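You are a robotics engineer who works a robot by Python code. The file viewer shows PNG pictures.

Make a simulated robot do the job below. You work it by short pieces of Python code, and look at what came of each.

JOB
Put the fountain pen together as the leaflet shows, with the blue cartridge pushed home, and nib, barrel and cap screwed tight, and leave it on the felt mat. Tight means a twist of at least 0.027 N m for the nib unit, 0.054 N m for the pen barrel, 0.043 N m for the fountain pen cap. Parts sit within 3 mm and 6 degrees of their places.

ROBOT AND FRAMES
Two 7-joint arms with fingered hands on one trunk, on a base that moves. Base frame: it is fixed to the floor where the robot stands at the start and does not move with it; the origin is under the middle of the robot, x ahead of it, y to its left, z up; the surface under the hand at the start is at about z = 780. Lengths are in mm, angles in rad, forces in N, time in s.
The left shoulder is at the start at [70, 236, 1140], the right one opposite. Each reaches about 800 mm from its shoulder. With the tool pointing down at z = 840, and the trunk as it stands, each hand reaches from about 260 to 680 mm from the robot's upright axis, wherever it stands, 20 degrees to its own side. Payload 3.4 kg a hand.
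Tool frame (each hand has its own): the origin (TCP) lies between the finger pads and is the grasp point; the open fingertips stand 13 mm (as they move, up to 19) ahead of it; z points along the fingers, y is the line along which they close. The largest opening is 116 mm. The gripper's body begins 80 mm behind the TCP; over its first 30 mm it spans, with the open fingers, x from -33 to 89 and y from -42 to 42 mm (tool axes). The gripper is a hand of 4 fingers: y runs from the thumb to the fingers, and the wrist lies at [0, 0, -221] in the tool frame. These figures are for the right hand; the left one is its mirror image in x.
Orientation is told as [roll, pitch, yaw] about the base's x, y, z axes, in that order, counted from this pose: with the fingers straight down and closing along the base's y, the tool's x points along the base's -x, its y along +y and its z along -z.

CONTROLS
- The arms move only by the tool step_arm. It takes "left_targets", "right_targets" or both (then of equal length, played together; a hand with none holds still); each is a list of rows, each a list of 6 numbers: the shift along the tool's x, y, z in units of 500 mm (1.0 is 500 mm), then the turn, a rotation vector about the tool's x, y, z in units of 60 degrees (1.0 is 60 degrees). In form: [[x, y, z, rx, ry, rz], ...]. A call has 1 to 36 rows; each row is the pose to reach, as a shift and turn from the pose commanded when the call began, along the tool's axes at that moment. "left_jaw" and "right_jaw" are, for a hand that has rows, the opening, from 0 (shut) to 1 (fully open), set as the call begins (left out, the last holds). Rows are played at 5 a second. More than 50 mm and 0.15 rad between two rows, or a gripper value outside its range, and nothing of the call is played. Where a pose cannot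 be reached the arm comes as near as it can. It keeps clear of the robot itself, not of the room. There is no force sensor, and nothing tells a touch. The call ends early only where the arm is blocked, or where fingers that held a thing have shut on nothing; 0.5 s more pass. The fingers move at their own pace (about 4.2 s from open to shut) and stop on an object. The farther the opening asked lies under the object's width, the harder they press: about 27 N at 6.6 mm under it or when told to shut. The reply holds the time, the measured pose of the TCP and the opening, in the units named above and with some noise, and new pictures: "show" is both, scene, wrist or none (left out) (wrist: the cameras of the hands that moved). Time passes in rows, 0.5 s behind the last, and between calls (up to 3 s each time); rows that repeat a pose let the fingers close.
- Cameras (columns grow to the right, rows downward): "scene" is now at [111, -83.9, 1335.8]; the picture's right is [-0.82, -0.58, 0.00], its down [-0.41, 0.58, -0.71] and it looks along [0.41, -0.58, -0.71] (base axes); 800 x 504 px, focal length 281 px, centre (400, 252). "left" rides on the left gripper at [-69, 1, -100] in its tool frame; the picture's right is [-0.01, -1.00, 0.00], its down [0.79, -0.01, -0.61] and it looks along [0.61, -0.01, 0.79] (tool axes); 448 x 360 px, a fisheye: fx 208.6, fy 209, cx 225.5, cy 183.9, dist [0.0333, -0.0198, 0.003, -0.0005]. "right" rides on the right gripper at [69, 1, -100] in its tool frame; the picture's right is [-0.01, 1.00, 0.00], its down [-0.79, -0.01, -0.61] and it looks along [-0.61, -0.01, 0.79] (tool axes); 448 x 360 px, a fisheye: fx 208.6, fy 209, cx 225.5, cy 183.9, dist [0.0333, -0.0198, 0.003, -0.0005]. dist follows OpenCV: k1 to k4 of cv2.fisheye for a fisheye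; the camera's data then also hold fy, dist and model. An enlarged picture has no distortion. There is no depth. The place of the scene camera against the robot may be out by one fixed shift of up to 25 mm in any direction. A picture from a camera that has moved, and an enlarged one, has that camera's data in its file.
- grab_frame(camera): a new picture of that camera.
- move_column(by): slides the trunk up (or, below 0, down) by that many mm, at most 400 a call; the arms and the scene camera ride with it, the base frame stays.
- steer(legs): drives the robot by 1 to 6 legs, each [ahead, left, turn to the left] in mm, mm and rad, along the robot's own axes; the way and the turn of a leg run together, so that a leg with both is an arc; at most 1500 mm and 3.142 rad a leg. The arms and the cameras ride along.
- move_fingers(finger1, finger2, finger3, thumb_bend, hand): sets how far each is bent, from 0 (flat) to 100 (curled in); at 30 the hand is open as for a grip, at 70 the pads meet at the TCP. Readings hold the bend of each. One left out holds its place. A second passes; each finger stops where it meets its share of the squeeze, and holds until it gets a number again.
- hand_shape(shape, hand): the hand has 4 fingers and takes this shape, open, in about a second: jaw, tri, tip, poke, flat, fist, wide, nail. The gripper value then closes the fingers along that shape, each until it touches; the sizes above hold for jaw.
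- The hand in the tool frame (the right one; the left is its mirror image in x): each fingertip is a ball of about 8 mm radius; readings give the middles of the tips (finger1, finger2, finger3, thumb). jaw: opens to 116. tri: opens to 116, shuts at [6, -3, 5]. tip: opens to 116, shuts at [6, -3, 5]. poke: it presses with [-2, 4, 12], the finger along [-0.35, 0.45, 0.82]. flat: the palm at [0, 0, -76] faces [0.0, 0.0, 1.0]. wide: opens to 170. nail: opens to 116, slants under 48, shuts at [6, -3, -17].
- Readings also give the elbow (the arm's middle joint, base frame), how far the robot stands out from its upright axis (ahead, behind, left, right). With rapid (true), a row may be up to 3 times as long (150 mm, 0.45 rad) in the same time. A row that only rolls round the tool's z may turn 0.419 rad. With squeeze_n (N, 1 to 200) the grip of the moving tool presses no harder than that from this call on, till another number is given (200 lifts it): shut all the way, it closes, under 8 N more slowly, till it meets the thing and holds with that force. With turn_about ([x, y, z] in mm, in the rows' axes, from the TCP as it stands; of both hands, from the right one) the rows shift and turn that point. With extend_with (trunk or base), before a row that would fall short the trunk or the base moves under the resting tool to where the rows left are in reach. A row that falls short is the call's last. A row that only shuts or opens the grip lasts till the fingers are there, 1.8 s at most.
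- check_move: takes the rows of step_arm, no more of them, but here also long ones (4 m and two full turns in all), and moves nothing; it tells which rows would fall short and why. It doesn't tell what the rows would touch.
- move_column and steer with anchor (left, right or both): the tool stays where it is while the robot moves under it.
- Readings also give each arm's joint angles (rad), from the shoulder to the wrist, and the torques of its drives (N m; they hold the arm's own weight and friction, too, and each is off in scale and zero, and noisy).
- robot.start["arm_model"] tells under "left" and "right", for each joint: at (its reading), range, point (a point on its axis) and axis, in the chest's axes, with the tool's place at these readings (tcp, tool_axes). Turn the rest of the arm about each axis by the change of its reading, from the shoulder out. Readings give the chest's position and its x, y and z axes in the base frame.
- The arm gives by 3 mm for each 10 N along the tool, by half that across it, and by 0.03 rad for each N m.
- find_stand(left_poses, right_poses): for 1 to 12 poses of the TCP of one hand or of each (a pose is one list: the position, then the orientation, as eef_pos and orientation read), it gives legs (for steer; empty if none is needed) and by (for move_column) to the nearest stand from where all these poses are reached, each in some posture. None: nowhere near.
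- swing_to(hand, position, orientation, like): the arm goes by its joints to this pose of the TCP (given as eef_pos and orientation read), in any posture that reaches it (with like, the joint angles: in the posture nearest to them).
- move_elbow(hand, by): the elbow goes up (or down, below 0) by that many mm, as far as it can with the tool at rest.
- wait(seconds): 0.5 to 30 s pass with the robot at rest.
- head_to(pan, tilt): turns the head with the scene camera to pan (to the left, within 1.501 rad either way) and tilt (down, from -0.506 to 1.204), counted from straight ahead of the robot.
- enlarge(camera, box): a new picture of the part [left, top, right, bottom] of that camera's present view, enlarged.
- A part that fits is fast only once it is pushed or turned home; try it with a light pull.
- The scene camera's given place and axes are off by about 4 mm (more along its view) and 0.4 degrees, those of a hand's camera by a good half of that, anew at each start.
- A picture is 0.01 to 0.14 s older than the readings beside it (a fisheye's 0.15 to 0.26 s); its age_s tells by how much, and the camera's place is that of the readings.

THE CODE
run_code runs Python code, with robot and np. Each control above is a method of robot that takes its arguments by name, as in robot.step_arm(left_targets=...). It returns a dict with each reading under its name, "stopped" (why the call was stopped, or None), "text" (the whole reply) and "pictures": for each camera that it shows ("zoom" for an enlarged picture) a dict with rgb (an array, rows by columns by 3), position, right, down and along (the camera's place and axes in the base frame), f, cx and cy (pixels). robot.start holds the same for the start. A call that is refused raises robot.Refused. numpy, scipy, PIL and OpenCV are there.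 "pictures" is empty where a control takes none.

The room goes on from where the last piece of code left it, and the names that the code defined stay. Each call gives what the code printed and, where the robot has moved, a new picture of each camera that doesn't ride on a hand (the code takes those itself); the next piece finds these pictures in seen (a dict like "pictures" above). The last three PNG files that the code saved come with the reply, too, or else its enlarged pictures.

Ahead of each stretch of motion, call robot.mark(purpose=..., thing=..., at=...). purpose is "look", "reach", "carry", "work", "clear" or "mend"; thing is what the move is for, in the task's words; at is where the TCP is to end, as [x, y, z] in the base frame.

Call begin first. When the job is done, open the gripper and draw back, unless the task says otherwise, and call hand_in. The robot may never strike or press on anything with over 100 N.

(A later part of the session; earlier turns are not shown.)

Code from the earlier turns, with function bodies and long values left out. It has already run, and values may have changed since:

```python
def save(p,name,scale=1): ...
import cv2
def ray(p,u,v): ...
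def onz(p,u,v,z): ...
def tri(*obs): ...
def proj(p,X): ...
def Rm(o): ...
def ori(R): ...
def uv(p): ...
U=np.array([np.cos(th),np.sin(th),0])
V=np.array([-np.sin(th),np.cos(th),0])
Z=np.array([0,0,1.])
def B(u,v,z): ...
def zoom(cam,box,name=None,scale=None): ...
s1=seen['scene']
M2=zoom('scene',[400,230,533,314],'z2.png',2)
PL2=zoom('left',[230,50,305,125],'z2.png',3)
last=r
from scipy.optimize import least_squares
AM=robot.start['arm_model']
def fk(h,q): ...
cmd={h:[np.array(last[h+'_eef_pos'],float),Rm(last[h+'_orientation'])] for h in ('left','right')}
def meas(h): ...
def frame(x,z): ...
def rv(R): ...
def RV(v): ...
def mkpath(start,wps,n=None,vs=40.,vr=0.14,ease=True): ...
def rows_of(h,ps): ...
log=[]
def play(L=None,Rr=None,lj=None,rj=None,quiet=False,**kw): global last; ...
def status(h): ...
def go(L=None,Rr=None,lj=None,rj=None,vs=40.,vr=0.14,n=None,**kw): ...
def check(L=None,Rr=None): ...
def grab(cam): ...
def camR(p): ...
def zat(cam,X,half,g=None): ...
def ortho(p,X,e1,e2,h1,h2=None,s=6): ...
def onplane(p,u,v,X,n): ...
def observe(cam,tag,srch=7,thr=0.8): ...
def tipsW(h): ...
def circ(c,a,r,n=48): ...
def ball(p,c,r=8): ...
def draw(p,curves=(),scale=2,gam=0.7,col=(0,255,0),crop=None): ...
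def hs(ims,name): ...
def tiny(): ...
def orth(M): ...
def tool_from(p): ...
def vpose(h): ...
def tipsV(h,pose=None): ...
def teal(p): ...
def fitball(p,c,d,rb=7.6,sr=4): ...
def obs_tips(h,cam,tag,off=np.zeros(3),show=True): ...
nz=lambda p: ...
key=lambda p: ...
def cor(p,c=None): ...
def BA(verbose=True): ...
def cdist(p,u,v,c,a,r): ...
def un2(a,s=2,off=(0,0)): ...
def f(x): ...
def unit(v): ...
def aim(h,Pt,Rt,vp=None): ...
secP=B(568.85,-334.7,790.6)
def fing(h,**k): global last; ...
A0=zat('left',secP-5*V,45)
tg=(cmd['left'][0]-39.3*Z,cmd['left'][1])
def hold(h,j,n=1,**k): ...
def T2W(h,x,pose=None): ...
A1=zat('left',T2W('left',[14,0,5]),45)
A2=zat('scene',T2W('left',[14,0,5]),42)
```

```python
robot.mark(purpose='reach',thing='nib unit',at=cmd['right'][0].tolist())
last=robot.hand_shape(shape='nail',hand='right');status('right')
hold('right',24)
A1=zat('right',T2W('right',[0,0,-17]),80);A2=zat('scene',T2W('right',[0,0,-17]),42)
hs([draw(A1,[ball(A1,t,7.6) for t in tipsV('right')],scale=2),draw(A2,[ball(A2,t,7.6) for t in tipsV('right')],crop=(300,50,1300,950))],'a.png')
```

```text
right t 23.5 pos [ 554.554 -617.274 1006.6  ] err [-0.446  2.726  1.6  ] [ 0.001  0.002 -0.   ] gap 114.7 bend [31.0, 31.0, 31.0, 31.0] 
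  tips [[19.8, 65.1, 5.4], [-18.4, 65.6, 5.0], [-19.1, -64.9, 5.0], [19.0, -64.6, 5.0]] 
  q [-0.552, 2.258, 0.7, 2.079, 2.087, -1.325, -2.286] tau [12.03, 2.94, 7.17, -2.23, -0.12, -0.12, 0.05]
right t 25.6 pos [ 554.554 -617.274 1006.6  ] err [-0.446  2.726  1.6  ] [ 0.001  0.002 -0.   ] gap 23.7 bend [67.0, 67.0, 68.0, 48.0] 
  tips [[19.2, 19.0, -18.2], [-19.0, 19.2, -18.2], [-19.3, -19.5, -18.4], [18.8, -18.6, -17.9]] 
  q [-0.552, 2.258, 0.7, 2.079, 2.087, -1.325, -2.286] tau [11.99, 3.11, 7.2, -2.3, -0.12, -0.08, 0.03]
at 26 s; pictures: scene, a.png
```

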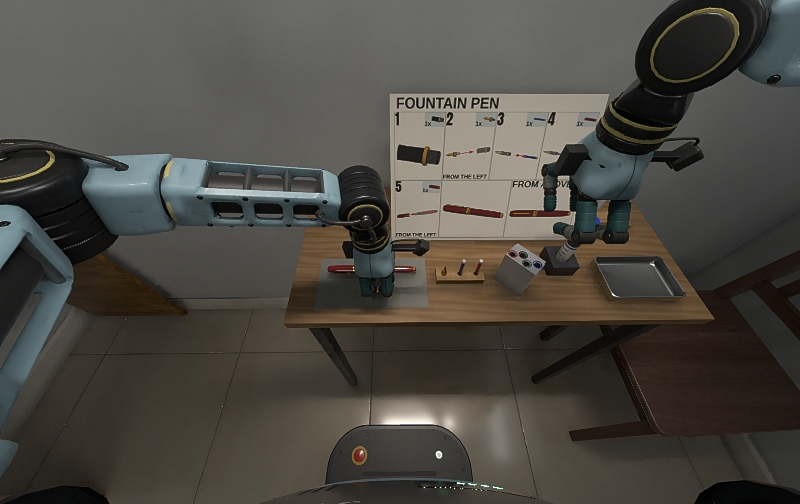

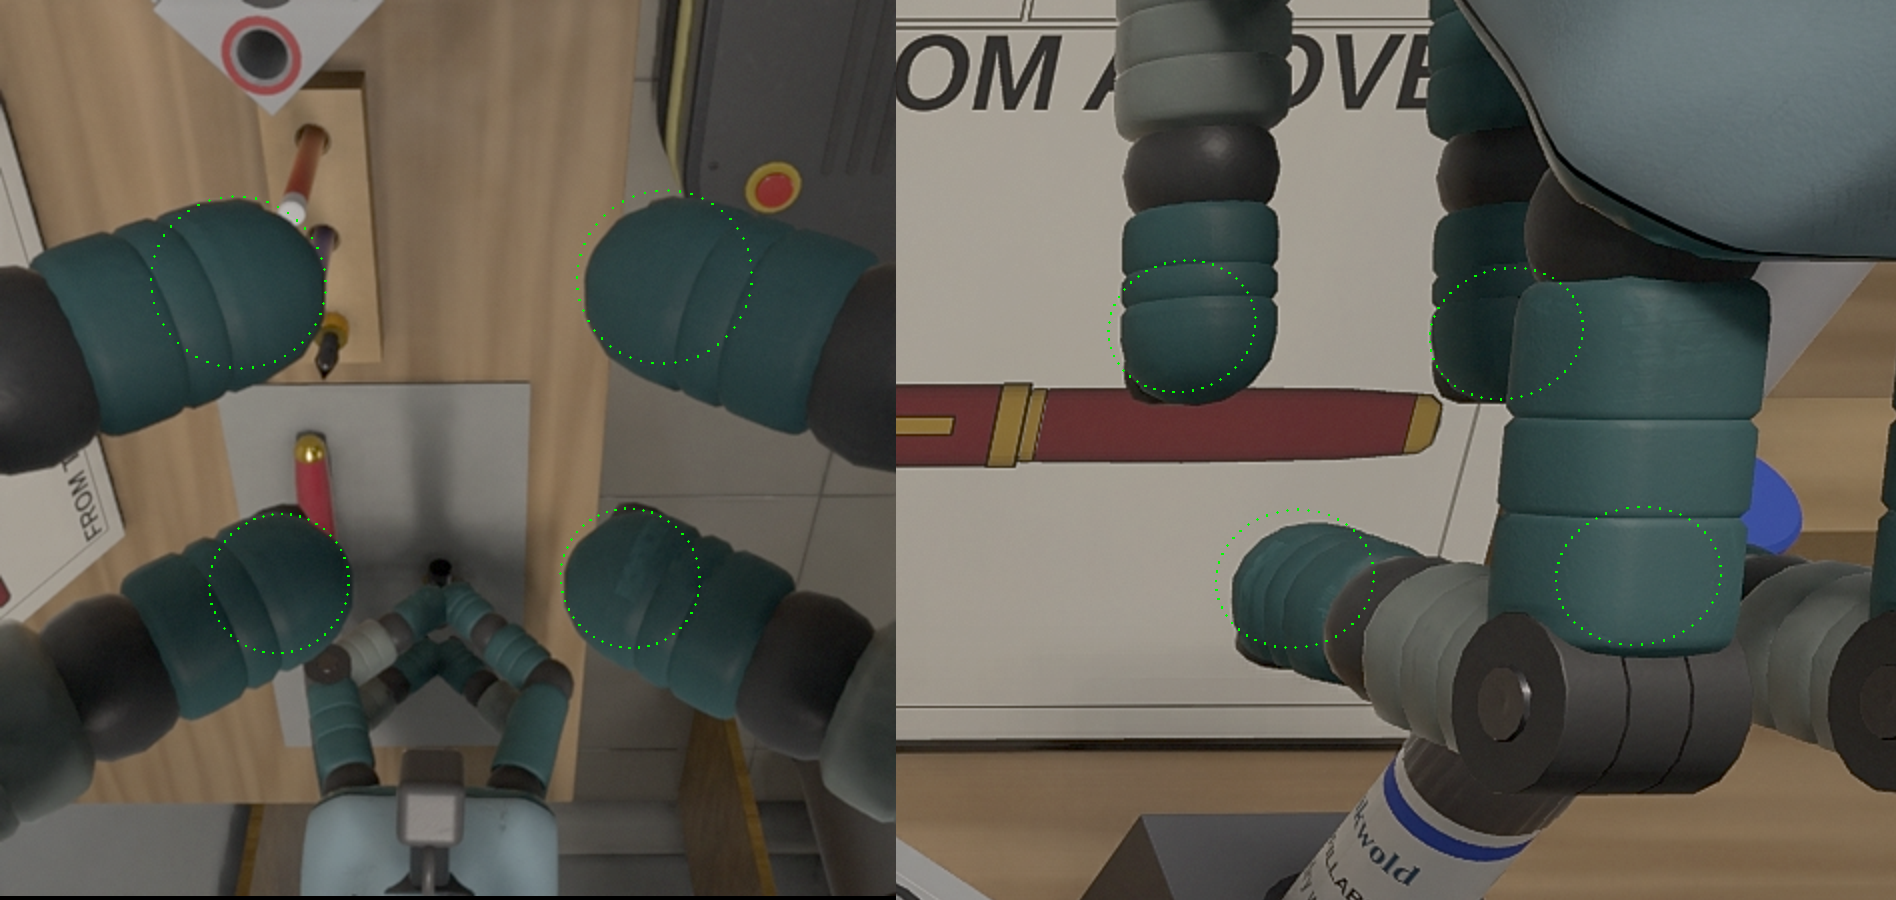

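```python
A1=zat('right',T2W('left',[0,0,10]),20)
A2=zat('left',T2W('left',[14,0,25]),60)
hs([draw(A1,scale=2,gam=.6),draw(A2,scale=1.5)],'a.png')
print(last['text'])
```

```text
clock: 25.6
left_eef_pos: [386.1, -547.6, 820.0]
left_orientation: [0.002, -0.069, -2.023]
left_finger_gap: 17.4
left_shape: tip
left_bend: [74.0, 73.0, 73.0, 66.0]
left_fingertips: [[-19.4, 3.2, -3.4], [18.9, 3.9, -1.5], [19.1, -4.8, -1.4], [-18.8, -6.8, -1.8]]
left_joint angles: [1.524, 0.461, -1.817, 1.805, -1.662, 1.255, -1.833]
left_joint torques: [13.06, 0.58, 6.55, -1.07, 0.32, -0.1, 0.03]
left_elbow: [419.4, -236.0, 1121.6]
right_eef_pos: [270.4, -784.5, 1006.6]
right_orientation: [-0.001, 0.002, 1.171]
right_finger_gap: 23.7
right_shape: nail
right_bend: [67.0, 67.0, 68.0, 48.0]
right_fingertips: [[19.2, 19.0, -18.2], [-19.0, 19.2, -18.2], [-19.3, -19.5, -18.4], [18.8, -18.6, -17.9]]
right_joint angles: [-0.552, 2.258, 0.7, 2.079, 2.087, -1.325, -2.286]
right_joint torques: [11.99, 3.11, 7.2, -2.3, -0.12, -0.08, 0.03]
right_elbow: [-12.8, -890.5, 1288.0]
right joints allow a turn about the tool's z of: [5.411, -0.698]
trunk travel left (down, up): [-647.0, 293.0]
robot x, y, heading: [-14.0, -415.1, -0.402]
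stands out: [477.0, 263.0, 396.0, 513.0]
chest position: [-9.3, -418.2, 1140.9]
chest axes: [[0.9198, -0.3923, -0.0026], [0.3923, 0.9198, 0.0007], [0.0022, -0.0016, 1.0]]
head pan, tilt: [0.0, 0.949]
at 28 s; pictures: a.png
```

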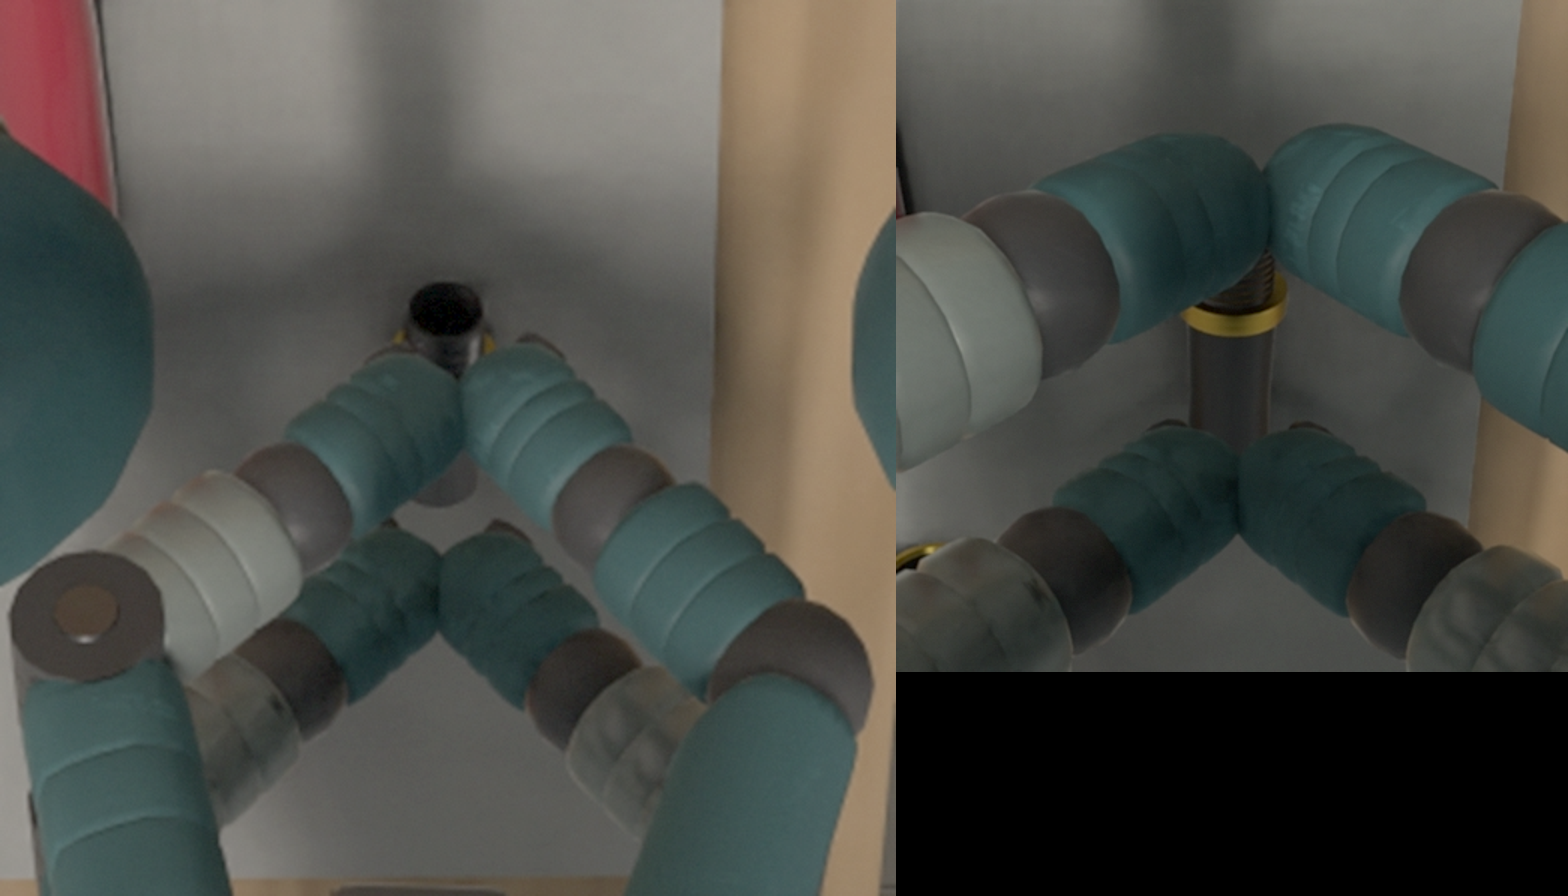

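```python
robot.mark(purpose='mend',thing='grip section',at=B(568,-353,775).tolist())
last=robot.hand_shape(shape='nail',hand='left')
hold('left',23,squeeze_n=5)
tp=np.array(last['left_fingertips']);PB=tp[1:3].mean(0);print(PB)
ax=unit(B(0.02,1,-0.10));RLp=frame(ax,-Z+ax*(ax@Z))
go([aim('left',B(568.5,-333.8,796)-RLp@PB,RLp)],vs=12)
observe('left','left4');BA(False)
print(np.array([uv(t) for t in tipsV('left')]))
A1=zat('left',secP-5*V,55);A2=zat('right',secP+20*U-20*V,25);A3=zat('scene',secP,42)
hs([draw(A1,[ball(A1,t,7.6) for t in tipsV('left')],scale=2),draw(A2,scale=2,gam=.6)],'a.png')
```

```text
left t 30.9 pos [ 568.867 -354.019  820.   ] err [-0.276  0.371 -2.608] [-0.    -0.    -0.001] gap 23.7 bend [66.0, 67.0, 67.0, 48.0] 
  tips [[-19.7, 20.4, -16.3], [19.5, 20.0, -17.3], [18.6, -19.7, -17.7], [-19.3, -19.9, -17.2]] 
  q [1.524, 0.461, -1.817, 1.805, -1.662, 1.255, -1.833] tau [13.18, 0.36, 6.5, -1.17, 0.34, -0.07, 0.06]
[ 19.05   0.15 -17.5 ]
left t 32.3 pos [ 569.668 -354.114  779.9  ] err [-0.684  0.726 -1.633] [ 0.     0.004 -0.001] gap 23.4 bend [66.0, 67.0, 67.0, 48.0] 
  tips [[-19.7, 20.4, -16.3], [18.0, 19.9, -18.3], [18.6, -19.7, -17.7], [-19.1, -18.6, -17.4]] 
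  q [1.443, 0.457, -1.855, 1.759, -1.733, 1.162, -1.826] tau [12.73, 0.68, 6.04, -0.76, 0.25, -0.14, 0.12]
left [('c2', 0.85, 0.0, -0.2)]
rms 0.14043860387573612 0.5496024345262661 bad [] matz [782.192 782.196 782.256 782.243]
[[ 587.882 -372.002  798.547]
 [ 588.189 -334.286  796.848]
 [ 548.609 -332.901  796.179]
 [ 548.906 -370.464  799.569]]
at 32 s; pictures: scene, a.png
```

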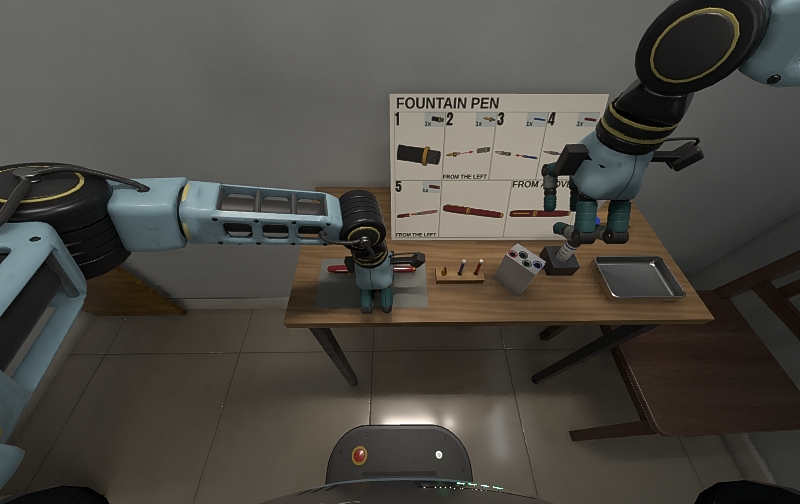

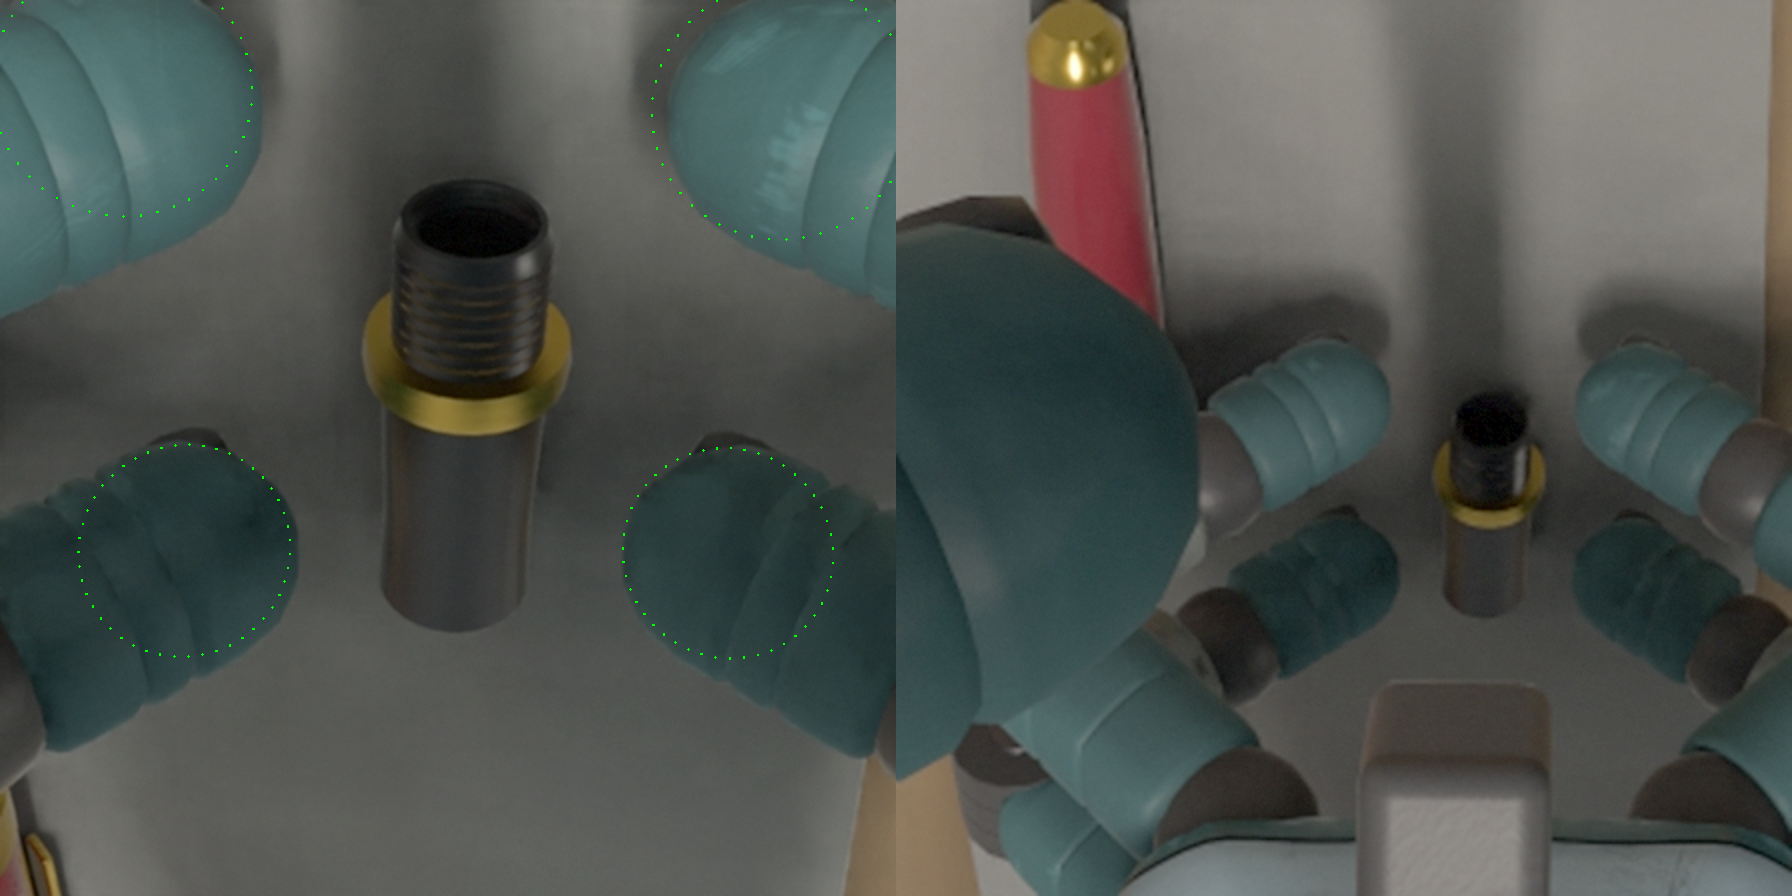

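```python
go([(cmd['left'][0]-6.7*Z,cmd['left'][1])],vs=4)
hold('left',0,squeeze_n=5)
print(np.array([uv(t) for t in tipsV('left')]))
A1=zat('left',secP-5*V,55);A2=zat('right',secP+20*U-20*V,25)
hs([draw(A1,[ball(A1,t,7.6) for t in tipsV('left')],scale=1.6),draw(A2,scale=1.6,gam=.6)],'a.png')
```

```text
left t 33.0 pos [ 567.521 -352.633  776.1  ] err [-2.831  2.207  1.267] [ 0.     0.004 -0.001] gap 23.4 bend [66.0, 67.0, 67.0, 48.0] 
  tips [[-19.7, 20.4, -16.3], [18.0, 19.9, -18.3], [18.6, -19.7, -17.7], [-19.1, -18.6, -17.4]] 
  q [1.435, 0.452, -1.861, 1.751, -1.742, 1.155, -1.826] tau [11.48, 0.05, 4.98, -1.09, 0.24, -0.22, 0.1]
left t 34.6 pos [ 568.896 -353.572  774.8  ] err [-1.456  1.268 -0.033] [ 0.001  0.005 -0.002] gap 2.1 bend [76.0, 73.0, 73.0, 55.0] 
  tips [[-18.9, 6.8, -18.1], [19.6, 10.9, -18.0], [19.6, -12.9, -18.2], [-19.1, -5.5, -18.2]] 
  q [1.433, 0.452, -1.862, 1.749, -1.744, 1.155, -1.826] tau [12.33, 0.73, 5.75, -0.34, 0.38, -0.09, 0.07]
[[ 573.751 -372.156  794.951]
 [ 578.649 -333.934  791.191]
 [ 554.854 -333.422  791.352]
 [ 561.45  -372.091  795.05 ]]
at 35 s; pictures: scene, a.png
```

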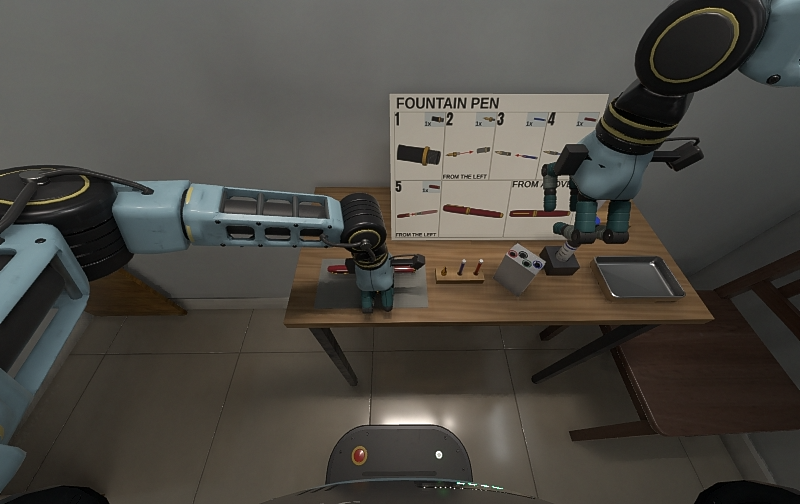

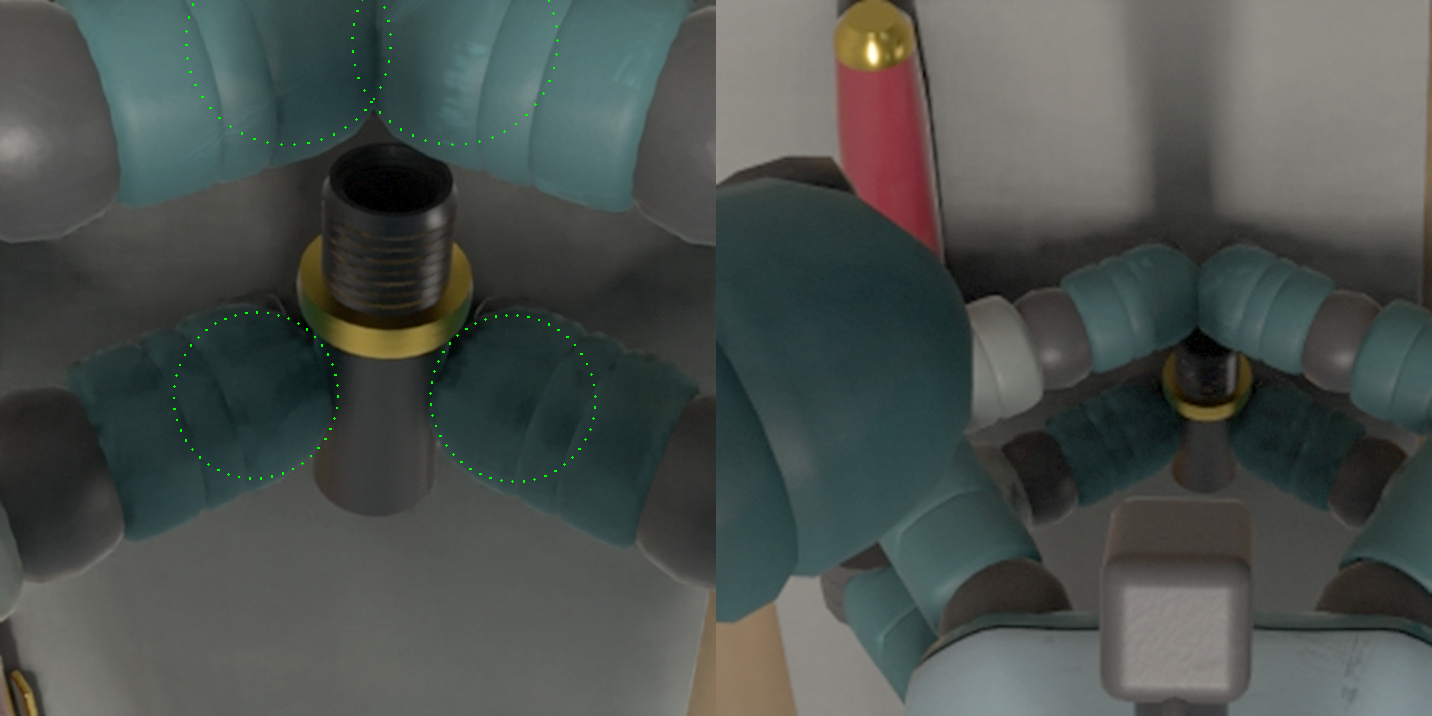

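```python
robot.mark(purpose='carry',thing='grip section',at=(cmd['left'][0]+16*Z).tolist())
go([(cmd['left'][0]+16*Z,cmd['left'][1])],vs=8)
A1=zat('left',T2W('left',[12,0,-17]),55);A2=zat('right',T2W('left',[0,0,-17]),25)
hs([draw(A1,[ball(A1,t,7.6) for t in tipsV('left')],scale=1.6),draw(A2,scale=1.6,gam=.6)],'a.png')
```

```text
left t 35.6 pos [ 568.935 -353.664  789.6  ] err [-1.418  1.176 -1.233] [-0.     0.004 -0.003] gap 2.1 bend [75.0, 73.0, 72.0, 55.0] 
  tips [[-19.1, 7.3, -18.3], [18.4, 11.6, -18.6], [19.6, -12.9, -18.2], [-19.1, -5.5, -18.2]] 
  q [1.459, 0.466, -1.843, 1.778, -1.723, 1.18, -1.822] tau [13.76, -0.15, 6.88, -0.76, 0.42, -0.02, 0.05]
at 36 s; pictures: scene, a.png
```

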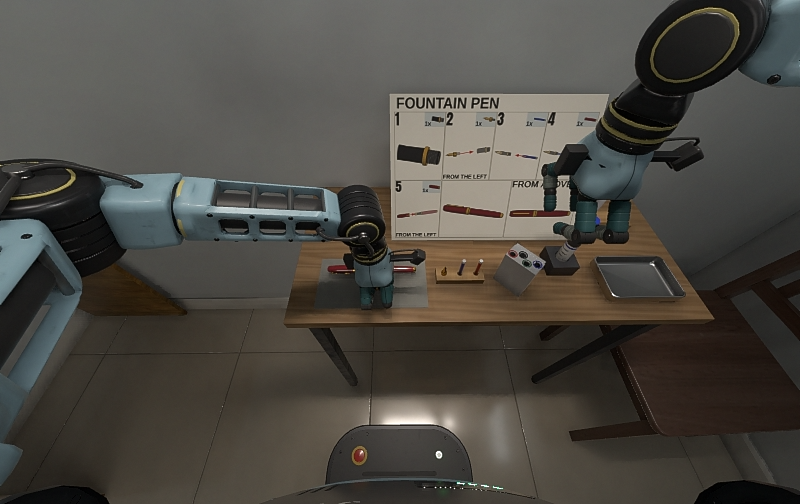

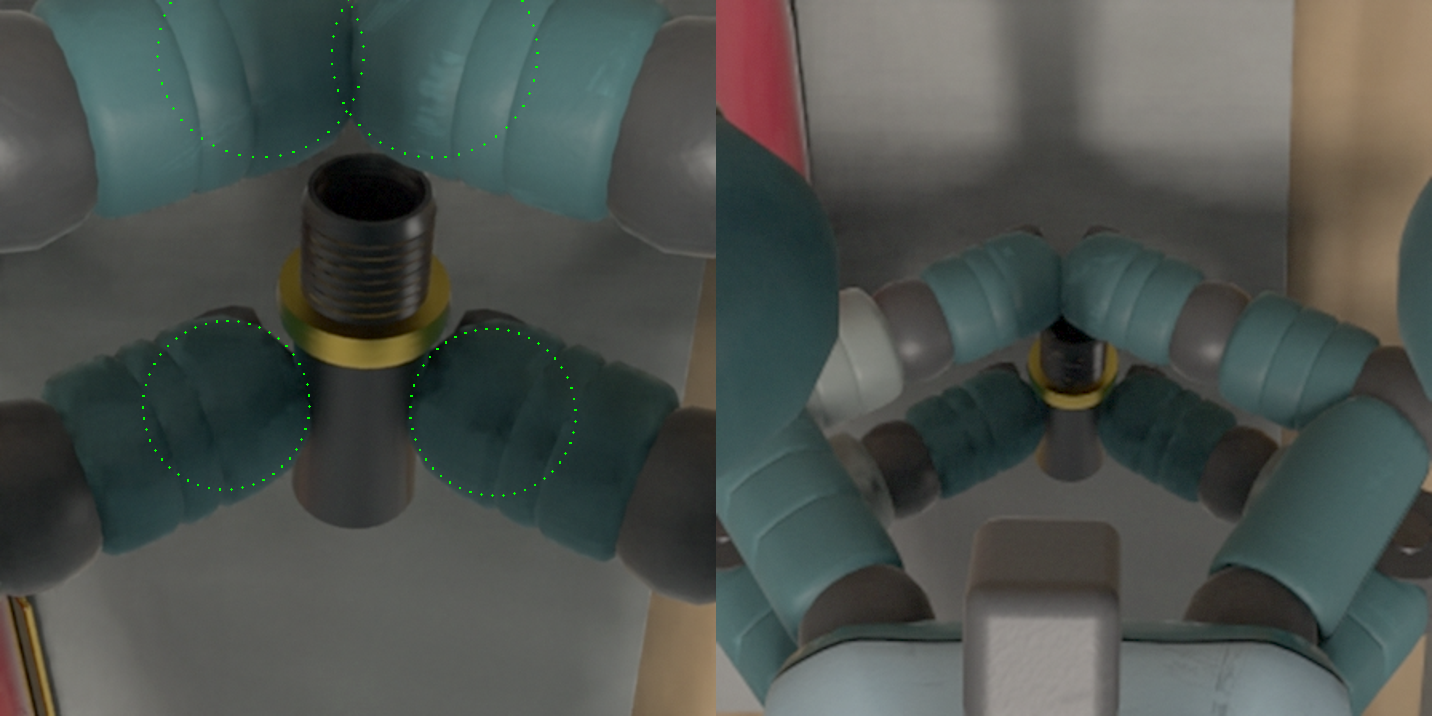

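```python
def zbox(cam,box):
    p=zoom(cam,box);p['cam']=cam;return p
g=grab('left');c=proj(cor(g),T2W('left',[12,0,-17]))[0];LBOX=[c[0]-55,c[1]-55,c[0]+55,c[1]+55]
def shift(p0,p1,box,m=30):
    x0,y0,x1,y1=box;f=lambda p:cv2.GaussianBlur(np.asarray(p['rgb'],np.float32),(0,0),1)
    a=max(0,x0-m);b=max(0,y0-m)
    r=cv2.matchTemplate(f(p1)[b:y1+m,a:x1+m],f(p0)[y0:y1,x0:x1],cv2.TM_CCOEFF_NORMED);_,mx,_,(j,i)=cv2.minMaxLoc(r)
    try: dj=(r[i,j-1]-r[i,j+1])/(2*(r[i,j-1]-2*mx+r[i,j+1]));di=(r[i-1,j]-r[i+1,j])/(2*(r[i-1,j]-2*mx+r[i+1,j]))
    except: dj=di=0
    return np.array([j+dj+a-x0,i+di+b-y0,mx]).round(2)
G0=zbox('left',LBOX)
def secshift():
    G=zbox('left',LBOX);print('ring',shift(G0,G,(172,160,285,235)),'back',shift(G0,G,(185,100,275,150)),'f2',shift(G0,G,(40,230,170,310)),'f3',shift(G0,G,(280,230,410,310)));return G
hold('left',0,3,squeeze_n=14)
G1=secshift()
hs([draw(G0,scale=1.2),draw(G1,scale=1.2)],'a.png')
```

```text
left t 36.2 pos [ 569.012 -353.849  789.7  ] err [-1.34   0.992 -1.133] [-0.     0.004 -0.003] gap 2.1 bend [75.0, 73.0, 72.0, 55.0] 
  tips [[-19.1, 7.3, -18.3], [18.4, 11.6, -18.6], [19.6, -12.9, -18.2], [-19.1, -5.5, -18.2]] 
  q [1.459, 0.466, -1.843, 1.777, -1.721, 1.18, -1.822] tau [12.9, 0.0, 6.63, -0.64, 0.32, -0.1, 0.08]
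ring [0.02 0.01 1.  ] back [0.08 0.   1.  ] f2 [-0.    0.15  0.99] f3 [-0.08  0.12  0.99]
at 36 s; pictures: scene, a.png
```

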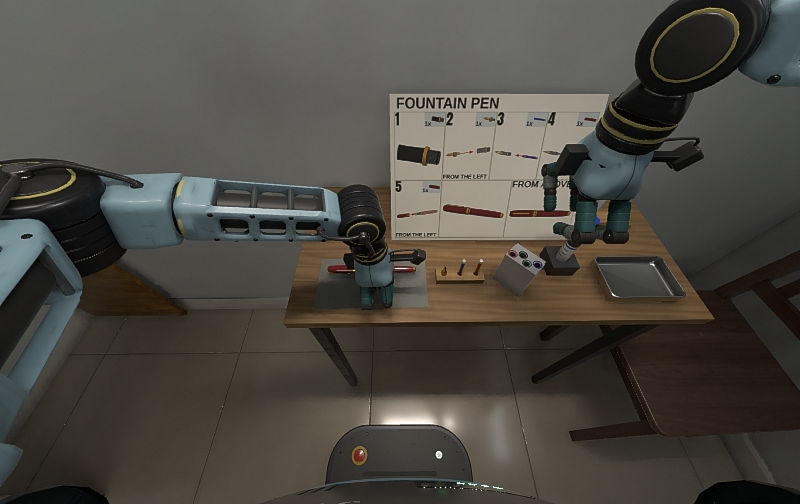

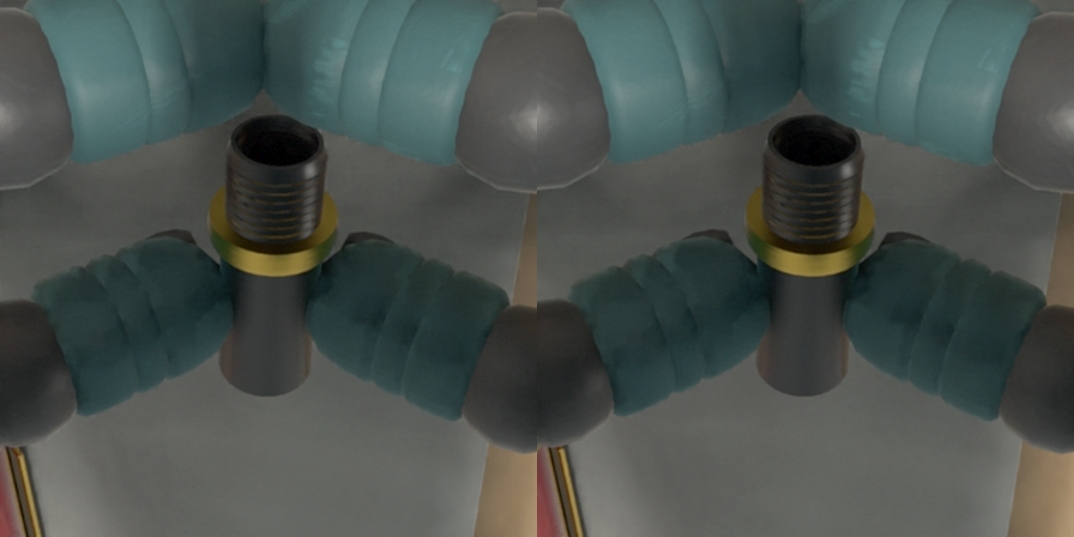

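```python
bt,e=tri((cor(PL2),*un2((251,852),3)),(cor(M2),*un2((439,603))));print('block',uv(bt),e)
bt2,e=tri((cor(PL2),*un2((263,640),3)),(cor(M2),*un2((425,451))));print('block',uv(bt2),e)
ct,e=tri((cor(PL2),*un2((359,759),3)),(cor(M2),*un2((525.5,501))));print('collar top',uv(ct),e)
print('nib tip',uv(onplane(M2,*un2((537,429)),ct,U)))
print('collar r',np.linalg.norm(onz(cor(M2),*un2((489,515)),ct[2]-3)-onz(cor(M2),*un2((561,510)),ct[2]-3))/2)
inc=np.radians(35);aP=B(0,np.cos(inc),-np.sin(inc));zL=B(0,-np.sin(inc),-np.cos(inc))
WP=B(560,-350,885)
RLn=frame(-aP,zL);PBl=np.array([19,-0.6,-18.3])
p0,R_=cmd['left']
Lw=[(B(567,-345,830),RV(Z*0.25)@R_),(B(563,-335,858),RV(-U*0.3)@frame(-U,-Z)),(WP-RLn@PBl,RLn)]
RRn=frame(-V,-Z);PA=np.array([19,0.2,-18.1])
nibP=np.array([ct[0],ct[1],bt[2]+9])
Rw=[(B(590,-490,900),RRn),(nibP+32*Z-RRn@PA,RRn)]
check(Lw);check(None,Rw)
R1=frame(-zL,aP)
ps=[(WP-aP*30-(R1@RV([0,0,t]))@PA,R1@RV([0,0,t])) for t in np.linspace(-0.3,5.2,12)]
check(None,ps);tiny()
```

```text
block [ 586.288 -468.569  795.558] [0.07, 0.07]
block [ 617.647 -468.569  795.464] [0.24, 0.24]
collar top [ 602.12  -484.28   803.432] [0.01, 0.01]
nib tip [ 602.12  -483.182  826.654]
collar r 6.392766013682052
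left hand would fall short: row 3 (row 3: joint 3, 7 at its end (1 is at the shoulder); short by 2.0 mm and 1.222 rad; another posture of the arm reaches the last pose; with extend_with the robot looks for a place from which the rows are in reach)
left fingertips at the last pose, as now bent (base frame): [[383.0, -507.0, 862.0], [367.0, -534.0, 884.0], [390.0, -544.0, 884.0], [396.0, -513.0, 862.0]]
right hand would fall short: row 1, 2 (row 1: joint 1, 2 at its end (1 is at the shoulder); short by 13.0 mm and 0.0 rad; another posture of the arm reaches the last pose; with extend_with the robot looks for a place from which the rows are in reach)
right fingertips at the last pose, as now bent (base frame): [[348.0, -670.0, 838.0], [363.0, -635.0, 838.0], [400.0, -651.0, 838.0], [385.0, -686.0, 838.0]]
right hand would fall short: row 1, 2, 3, 4, 5, 6, 7, 8, 9, 10, 11, 12 (row 1: joint 1, 5 at its end (1 is at the shoulder); short by 76.0 mm and 0.768 rad; the last pose is in reach with the trunk moved by 50.0 mm; with extend_with the robot looks for a place from which the rows are in reach)
right fingertips at the last pose, as now bent (base frame): [[383.0, -554.0, 918.0], [410.0, -577.0, 904.0], [385.0, -588.0, 875.0], [358.0, -566.0, 889.0]]
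at 36 s; pictures: scene, t.png
```

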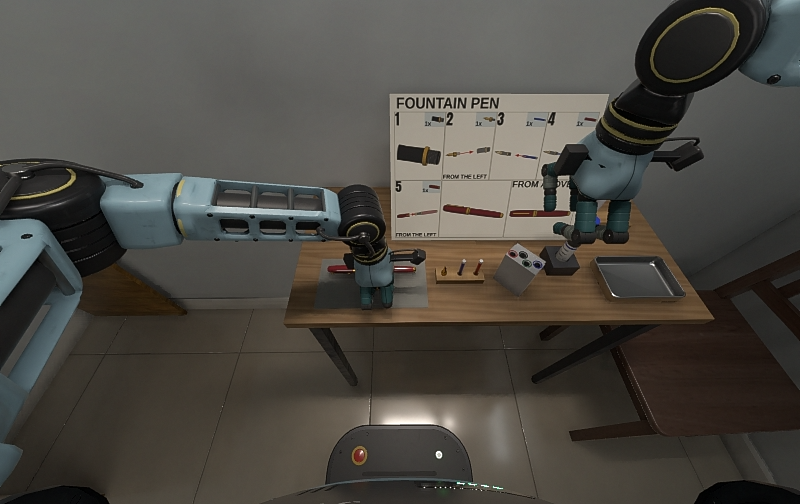

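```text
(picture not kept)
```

```python
def rows_of(h,ps):
    p0,Rc=cmd[h];out=[];prev=np.zeros(3)
    for p,R in ps:
        w=rv(Rc.T@R);n=np.linalg.norm(w)
        if n>1e-6:
            w=min([w*(n+2*np.pi*k)/n for k in (-1,0,1)],key=lambda x:np.linalg.norm(x-prev))
        prev=w;out.append(np.r_[Rc.T@(p-p0)/500.,w/(np.pi/3)].tolist())
    return out
def ik(h,P,R,q0,w=0.3,qp=None):
    lo,hi=np.array(AM[h]['range']).T;q0=np.clip(np.array(q0,float),lo+1e-3,hi-1e-3);qp=q0 if qp is None else qp
    def f(q):
        p,r,_,_=fk(h,q);return np.r_[p-P,300*rv(orth(R.T@r)),w*(q-qp)]
    s=least_squares(f,q0,bounds=(lo,hi));return s.x,np.linalg.norm(s.fun[:6])
check(mkpath(cmd['left'],Lw))
qr=np.array(last['right_joint angles'])
for tgtp in (B(560,-560,960),nibP+60*Z-RRn@PA):
  for q0 in ([1.45,.46,1.85,1.76,1.73,-1.16,-2],[1.0,.5,1.3,1.8,1.9,-1.4,-2],[1.45,.46,-1.85,1.76,-1.73,1.16,-2],[1.9,.8,1.5,1.8,1.3,-1.3,-2]):
    q,e=ik('right',tgtp,RRn,q0);print(q,round(e,2),'elbow',uv(fk('right',q)[2][3]))
    if e<1: print(np.array([np.r_[uv(fk('right',qr+(q-qr)*t)[0]),uv(fk('right',qr+(q-qr)*t)[1][:,2])] for t in (.25,.5,.75)]).round(1).tolist())
tiny()
```

```text
every row is in reach
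left fingertips at the last pose, as now bent (base frame): [[383.0, -507.0, 862.0], [367.0, -534.0, 884.0], [390.0, -544.0, 884.0], [396.0, -513.0, 862.0]]
[ 2.431 -0.401  2.566  1.784  0.889  1.235 -0.785] 120.95 elbow [ 407.568 -530.742 1321.013]
[ 1.08   0.771 -0.89   2.06   1.397 -2.007 -2.014] 0.0 elbow [ 415.555 -798.24  1057.666]
[[541.1, -734.2, 1011.2, 0.0, 0.0, -1.0], [527.5, -740.9, 966.4, 0.0, 0.2, -1.0], [543.0, -661.6, 939.8, -0.1, 0.2, -1.0]]
[ 2.967 -0.401 -2.566  2.305 -2.862 -0.407 -2.735] 142.59 elbow [ 287.582 -501.552 1378.948]
[ 2.431 -0.401  2.566  1.784  0.889  1.235 -0.785] 120.95 elbow [ 407.568 -530.742 1321.012]
[ 1.402 -0.401  2.414  0.035  0.663  1.64   0.381] 127.73 elbow [ 473.088 -534.438 1076.555]
[ 0.762  0.3   -0.828  1.727  0.8   -1.995 -2.194] 0.0 elbow [ 419.321 -684.504  961.131]
[[561.3, -772.5, 982.5, 0.1, 0.0, -1.0], [550.4, -780.3, 878.7, -0.0, 0.1, -1.0], [577.5, -647.0, 812.2, -0.1, 0.2, -1.0]]
[ 2.815 -0.401 -2.566  2.199 -2.862 -0.305 -2.718] 128.24 elbow [ 322.851 -501.68  1366.148]
[ 1.402 -0.401  2.414  0.035  0.663  1.64   0.381] 127.73 elbow [ 473.085 -534.434 1076.552]
at 36 s; pictures: scene, t.png
```

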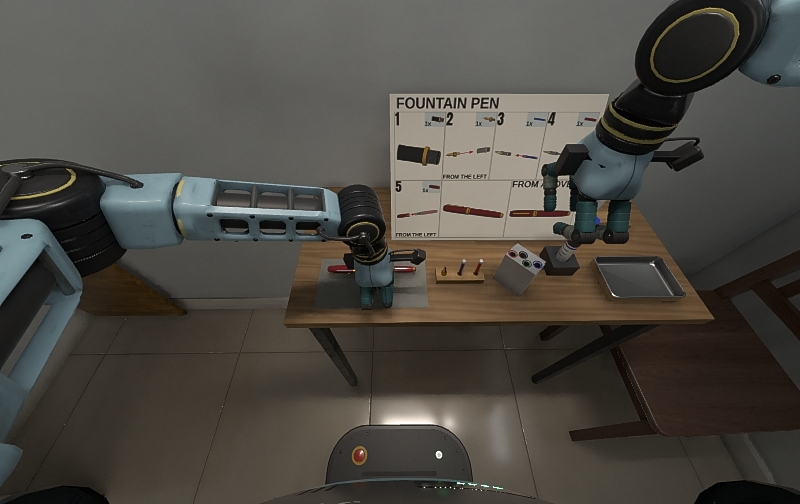

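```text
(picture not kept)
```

```python
mb=onz(cor(s1),563,255,810);print('marker base',uv(mb),'top',uv(onplane(s1,592,217,mb,U)))
print('box top',uv(tri((cor(PL2),*un2((1258,893),3)),(cor(M2),*un2((1350,284))))[0]))
for tgtp,q1 in ((B(575,-540,960),1.65),(B(575,-540,1000),1.75),(B(585,-510,930),1.6),(B(575,-520,980),1.9)):
    q,e=ik('right',tgtp,RRn,[q1,.7,-1.55,2.0,1.6,-1.5,-2.2]);print(q,round(e,2),'elbow',uv(fk('right',q)[2][3]))
    print(np.array([np.r_[uv(fk('right',qr+(q-qr)*t)[0]),uv(fk('right',qr+(q-qr)*t)[1][:,2])] for t in (.2,.4,.6,.8)]).round(1).tolist())
tiny()
```

```text
marker base [ 638.574 -745.907  810.   ] top [ 638.574 -741.221  930.346]
box top [ 599.48  -605.64   871.688]
[ 1.681  0.826 -1.568  1.978  1.673 -1.617 -1.99 ] 0.0 elbow [ 425.552 -805.158 1164.371]
[[552.3, -721.9, 1019.8, 0.1, 0.1, -1.0], [545.5, -735.8, 988.2, 0.1, 0.3, -1.0], [558.2, -670.5, 959.2, 0.0, 0.4, -0.9], [568.1, -583.3, 954.2, -0.1, 0.3, -0.9]]
[ 1.785  0.814 -1.561  1.949  1.77  -1.669 -1.999] 0.0 elbow [ 424.211 -802.589 1186.138]
[[552.2, -720.4, 1027.5, 0.1, 0.1, -1.0], [546.6, -732.1, 1003.5, 0.1, 0.3, -1.0], [560.4, -665.8, 983.7, 0.0, 0.4, -0.9], [569.5, -580.1, 987.2, -0.1, 0.3, -0.9]]
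[ 1.612  0.714 -1.586  1.908  1.605 -1.571 -1.952] 0.0 elbow [ 445.645 -781.132 1150.406]
[[556.2, -725.3, 1013.9, 0.1, 0.1, -1.0], [552.7, -736.2, 972.9, 0.1, 0.3, -1.0], [568.4, -659.9, 936.9, 0.0, 0.4, -0.9], [578.1, -560.1, 928.4, -0.1, 0.3, -0.9]]
[ 1.804  0.754 -1.643  1.943  1.761 -1.59  -1.96 ] 0.0 elbow [ 433.831 -789.958 1190.143]
[[553.6, -720.3, 1023.2, 0.1, 0.1, -1.0], [550.6, -725.4, 994.4, 0.1, 0.3, -0.9], [565.5, -648.3, 973.0, 0.0, 0.5, -0.9], [570.7, -555.7, 974.2, -0.1, 0.4, -0.9]]
at 36 s; pictures: t.png
```

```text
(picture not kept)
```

```python
tp_=B(575,-540,985);q,e=ik('right',tp_,RRn,[1.7,.8,-1.55,1.96,1.73,-1.64,-2.0])
robot.mark(purpose='reach',thing='nib unit',at=(nibP-RRn@PA).tolist())
last=robot.swing_to(hand='right',position=tp_.tolist(),orientation=ori(RRn).tolist(),like=q.tolist());print(last['stopped'],last['text'].split('clock')[0])
cmd['right']=[tp_,RRn];status('right')
secshift()
Rw=[(B(595,-485,900),RRn),(nibP+32*Z-RRn@PA,RRn)]
check(mkpath(cmd['left'],Lw,28),mkpath(cmd['right'],Rw,28));tiny()
```

```text
None 
right t 39.6 pos [ 573.852 -540.172  985.8  ] err [-1.148 -0.172  0.8  ] [ 0.    -0.002  0.001] gap 23.4 bend [66.0, 66.0, 67.0, 48.0] 
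  tips [[18.8, 20.0, -17.4], [-18.9, 20.0, -16.6], [-19.2, -19.9, -16.9], [19.5, -19.5, -16.8]] 
  q [1.684, 0.817, -1.484, 1.969, 1.71, -1.695, -1.979] tau [15.94, -1.21, 8.14, -0.9, -0.21, -0.19, 0.09]
ring [-0.02 -0.01  1.  ] back [ 0.08 -0.03  0.99] f2 [-0.41 -0.3   0.96] f3 [ 0.02 -0.24  0.97]
every row is in reach
left fingertips at the last pose, as now bent (base frame): [[383.0, -507.0, 862.0], [367.0, -534.0, 884.0], [390.0, -544.0, 884.0], [396.0, -513.0, 862.0]]
right fingertips at the last pose, as now bent (base frame): [[348.0, -673.0, 836.0], [363.0, -638.0, 836.0], [399.0, -653.0, 836.0], [385.0, -688.0, 835.0]]
at 40 s; pictures: scene, t.png
```

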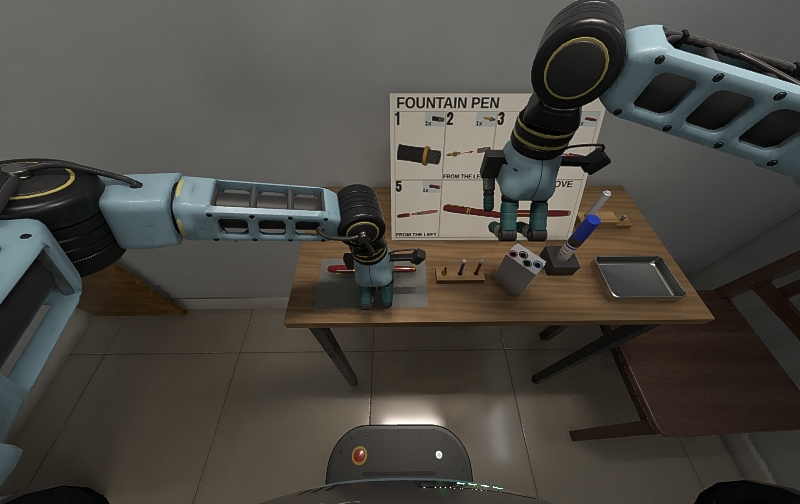

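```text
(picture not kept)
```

```python
def seg(a,b,r0,r1,n): return [np.r_[np.array(a)*(1-t)+np.array(b)*t,r0*(1-t)+r1*t] for t in np.linspace(0,1,n)]
def hmodel(h,shape,gA,gB):
    s=[]
    for x,g in ((19,gA),(-19,gB)):
        for sg in (1,-1):
            y=g/2+6.3
            if shape=='nail': tip=(x,sg*y,-18);dip=(x,sg*(y+18),-27);pip=(x,sg*(y*.9+48),-41)
            else: tip=(x,sg*y,4);dip=(x,sg*(y*.8+13),-13);pip=(x,sg*(y*.45+41),-38)
            s+=seg(tip,dip,8,8.5,5)+seg(dip,pip,9,10,7)+[np.r_[pip,13.5]]+seg(pip,(x,sg*30,-80),11,11,8)
    for x in (-20,0,20):
        for y in (-30,-10,10,30):
            for z in (-90,-110,-130): s.append(np.r_[x,y,z,16])
    s+=seg((0,0,-150),(0,0,-190),38,38,3)+[np.r_[0,0,-221,55]]
    s+=seg((30,0,-128),(66,0,-118),9,9,5)
    for y in (-8,8): s+=[np.r_[64,y,-109,7],np.r_[78,y,-99,7],np.r_[88,y,-113,7],np.r_[75,y,-123,7]]
    s+=seg((-43,0,-120),(-43,0,-145),13,13,3)
    s=np.array(s)
    if h=='left': s[:,0]*=-1
    return s
def world(s,pose): return np.c_[s[:,:3]@pose[1].T+pose[0],s[:,3]]
def clear(a,b):
    d=np.linalg.norm(a[:,None,:3]-b[None,:,:3],axis=2)-a[:,None,3]-b[None,:,3];i,j=np.unravel_index(d.argmin(),d.shape);return round(float(d[i,j]),1),int(i),int(j)
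p=zat('scene',T2W('right',[10,0,-90]),70);w=world(hmodel('right','nail',26,26),vpose('right'))
draw(p,[circ(s[:3],s[:3]-p['position'],s[3],14) for s in w if True],scale=1.6).save('a.png')
ENV={'blue':np.array(seg(B(602.2,-518.5,795),B(602.2,-518.5,841),4,4,12)),'red':np.array(seg(B(602.2,-552.6,795),B(602.2,-552.6,841),4,4,12)),
'box':np.array(sum([seg(B(u,v,790),B(u,v,862),14,14,5) for u,v in ((599,-604),(597,-624),(578,-627),(575,-647),(612,-622))],[]))}
a=mkpath(cmd['left'],Lw,28);b=mkpath(cmd['right'],Rw,28)
print([clear(world(hmodel('left','nail',0,12),x),world(hmodel('right','nail',26,26),y))[0] for x,y in zip(a,b)])
for n,e in ENV.items(): print(n,min(clear(world(hmodel('right','nail',26,26),y),e) for y in b+[(nibP-RRn@PA,RRn)]))
print([round(float((lambda w:(w[:,2]-w[:,3]).min())(world(hmodel('left','nail',0,12),x)))) for x in a])
```

```text
[103.7, 89.3, 83.7, 80.3, 80.4, 83.4, 87.5, 92.2, 93.8, 86.7, 81.2, 77.3, 75.1, 69.5, 64.8, 62.0, 61.3, 62.4, 64.9, 62.9, 62.5, 60.8, 60.0, 60.4, 61.8, 64.0, 66.0, 67.1]
blue (26.5, 21, 11)
red (35.1, 134, 11)
box (42.2, 135, 4)
[810, 832, 840, 844, 848, 851, 854, 856, 858, 860, 861, 862, 863, 864, 864, 863, 862, 861, 860, 859, 858, 857, 857, 856, 856, 855, 855, 855]
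at 40 s; pictures: a.png
```

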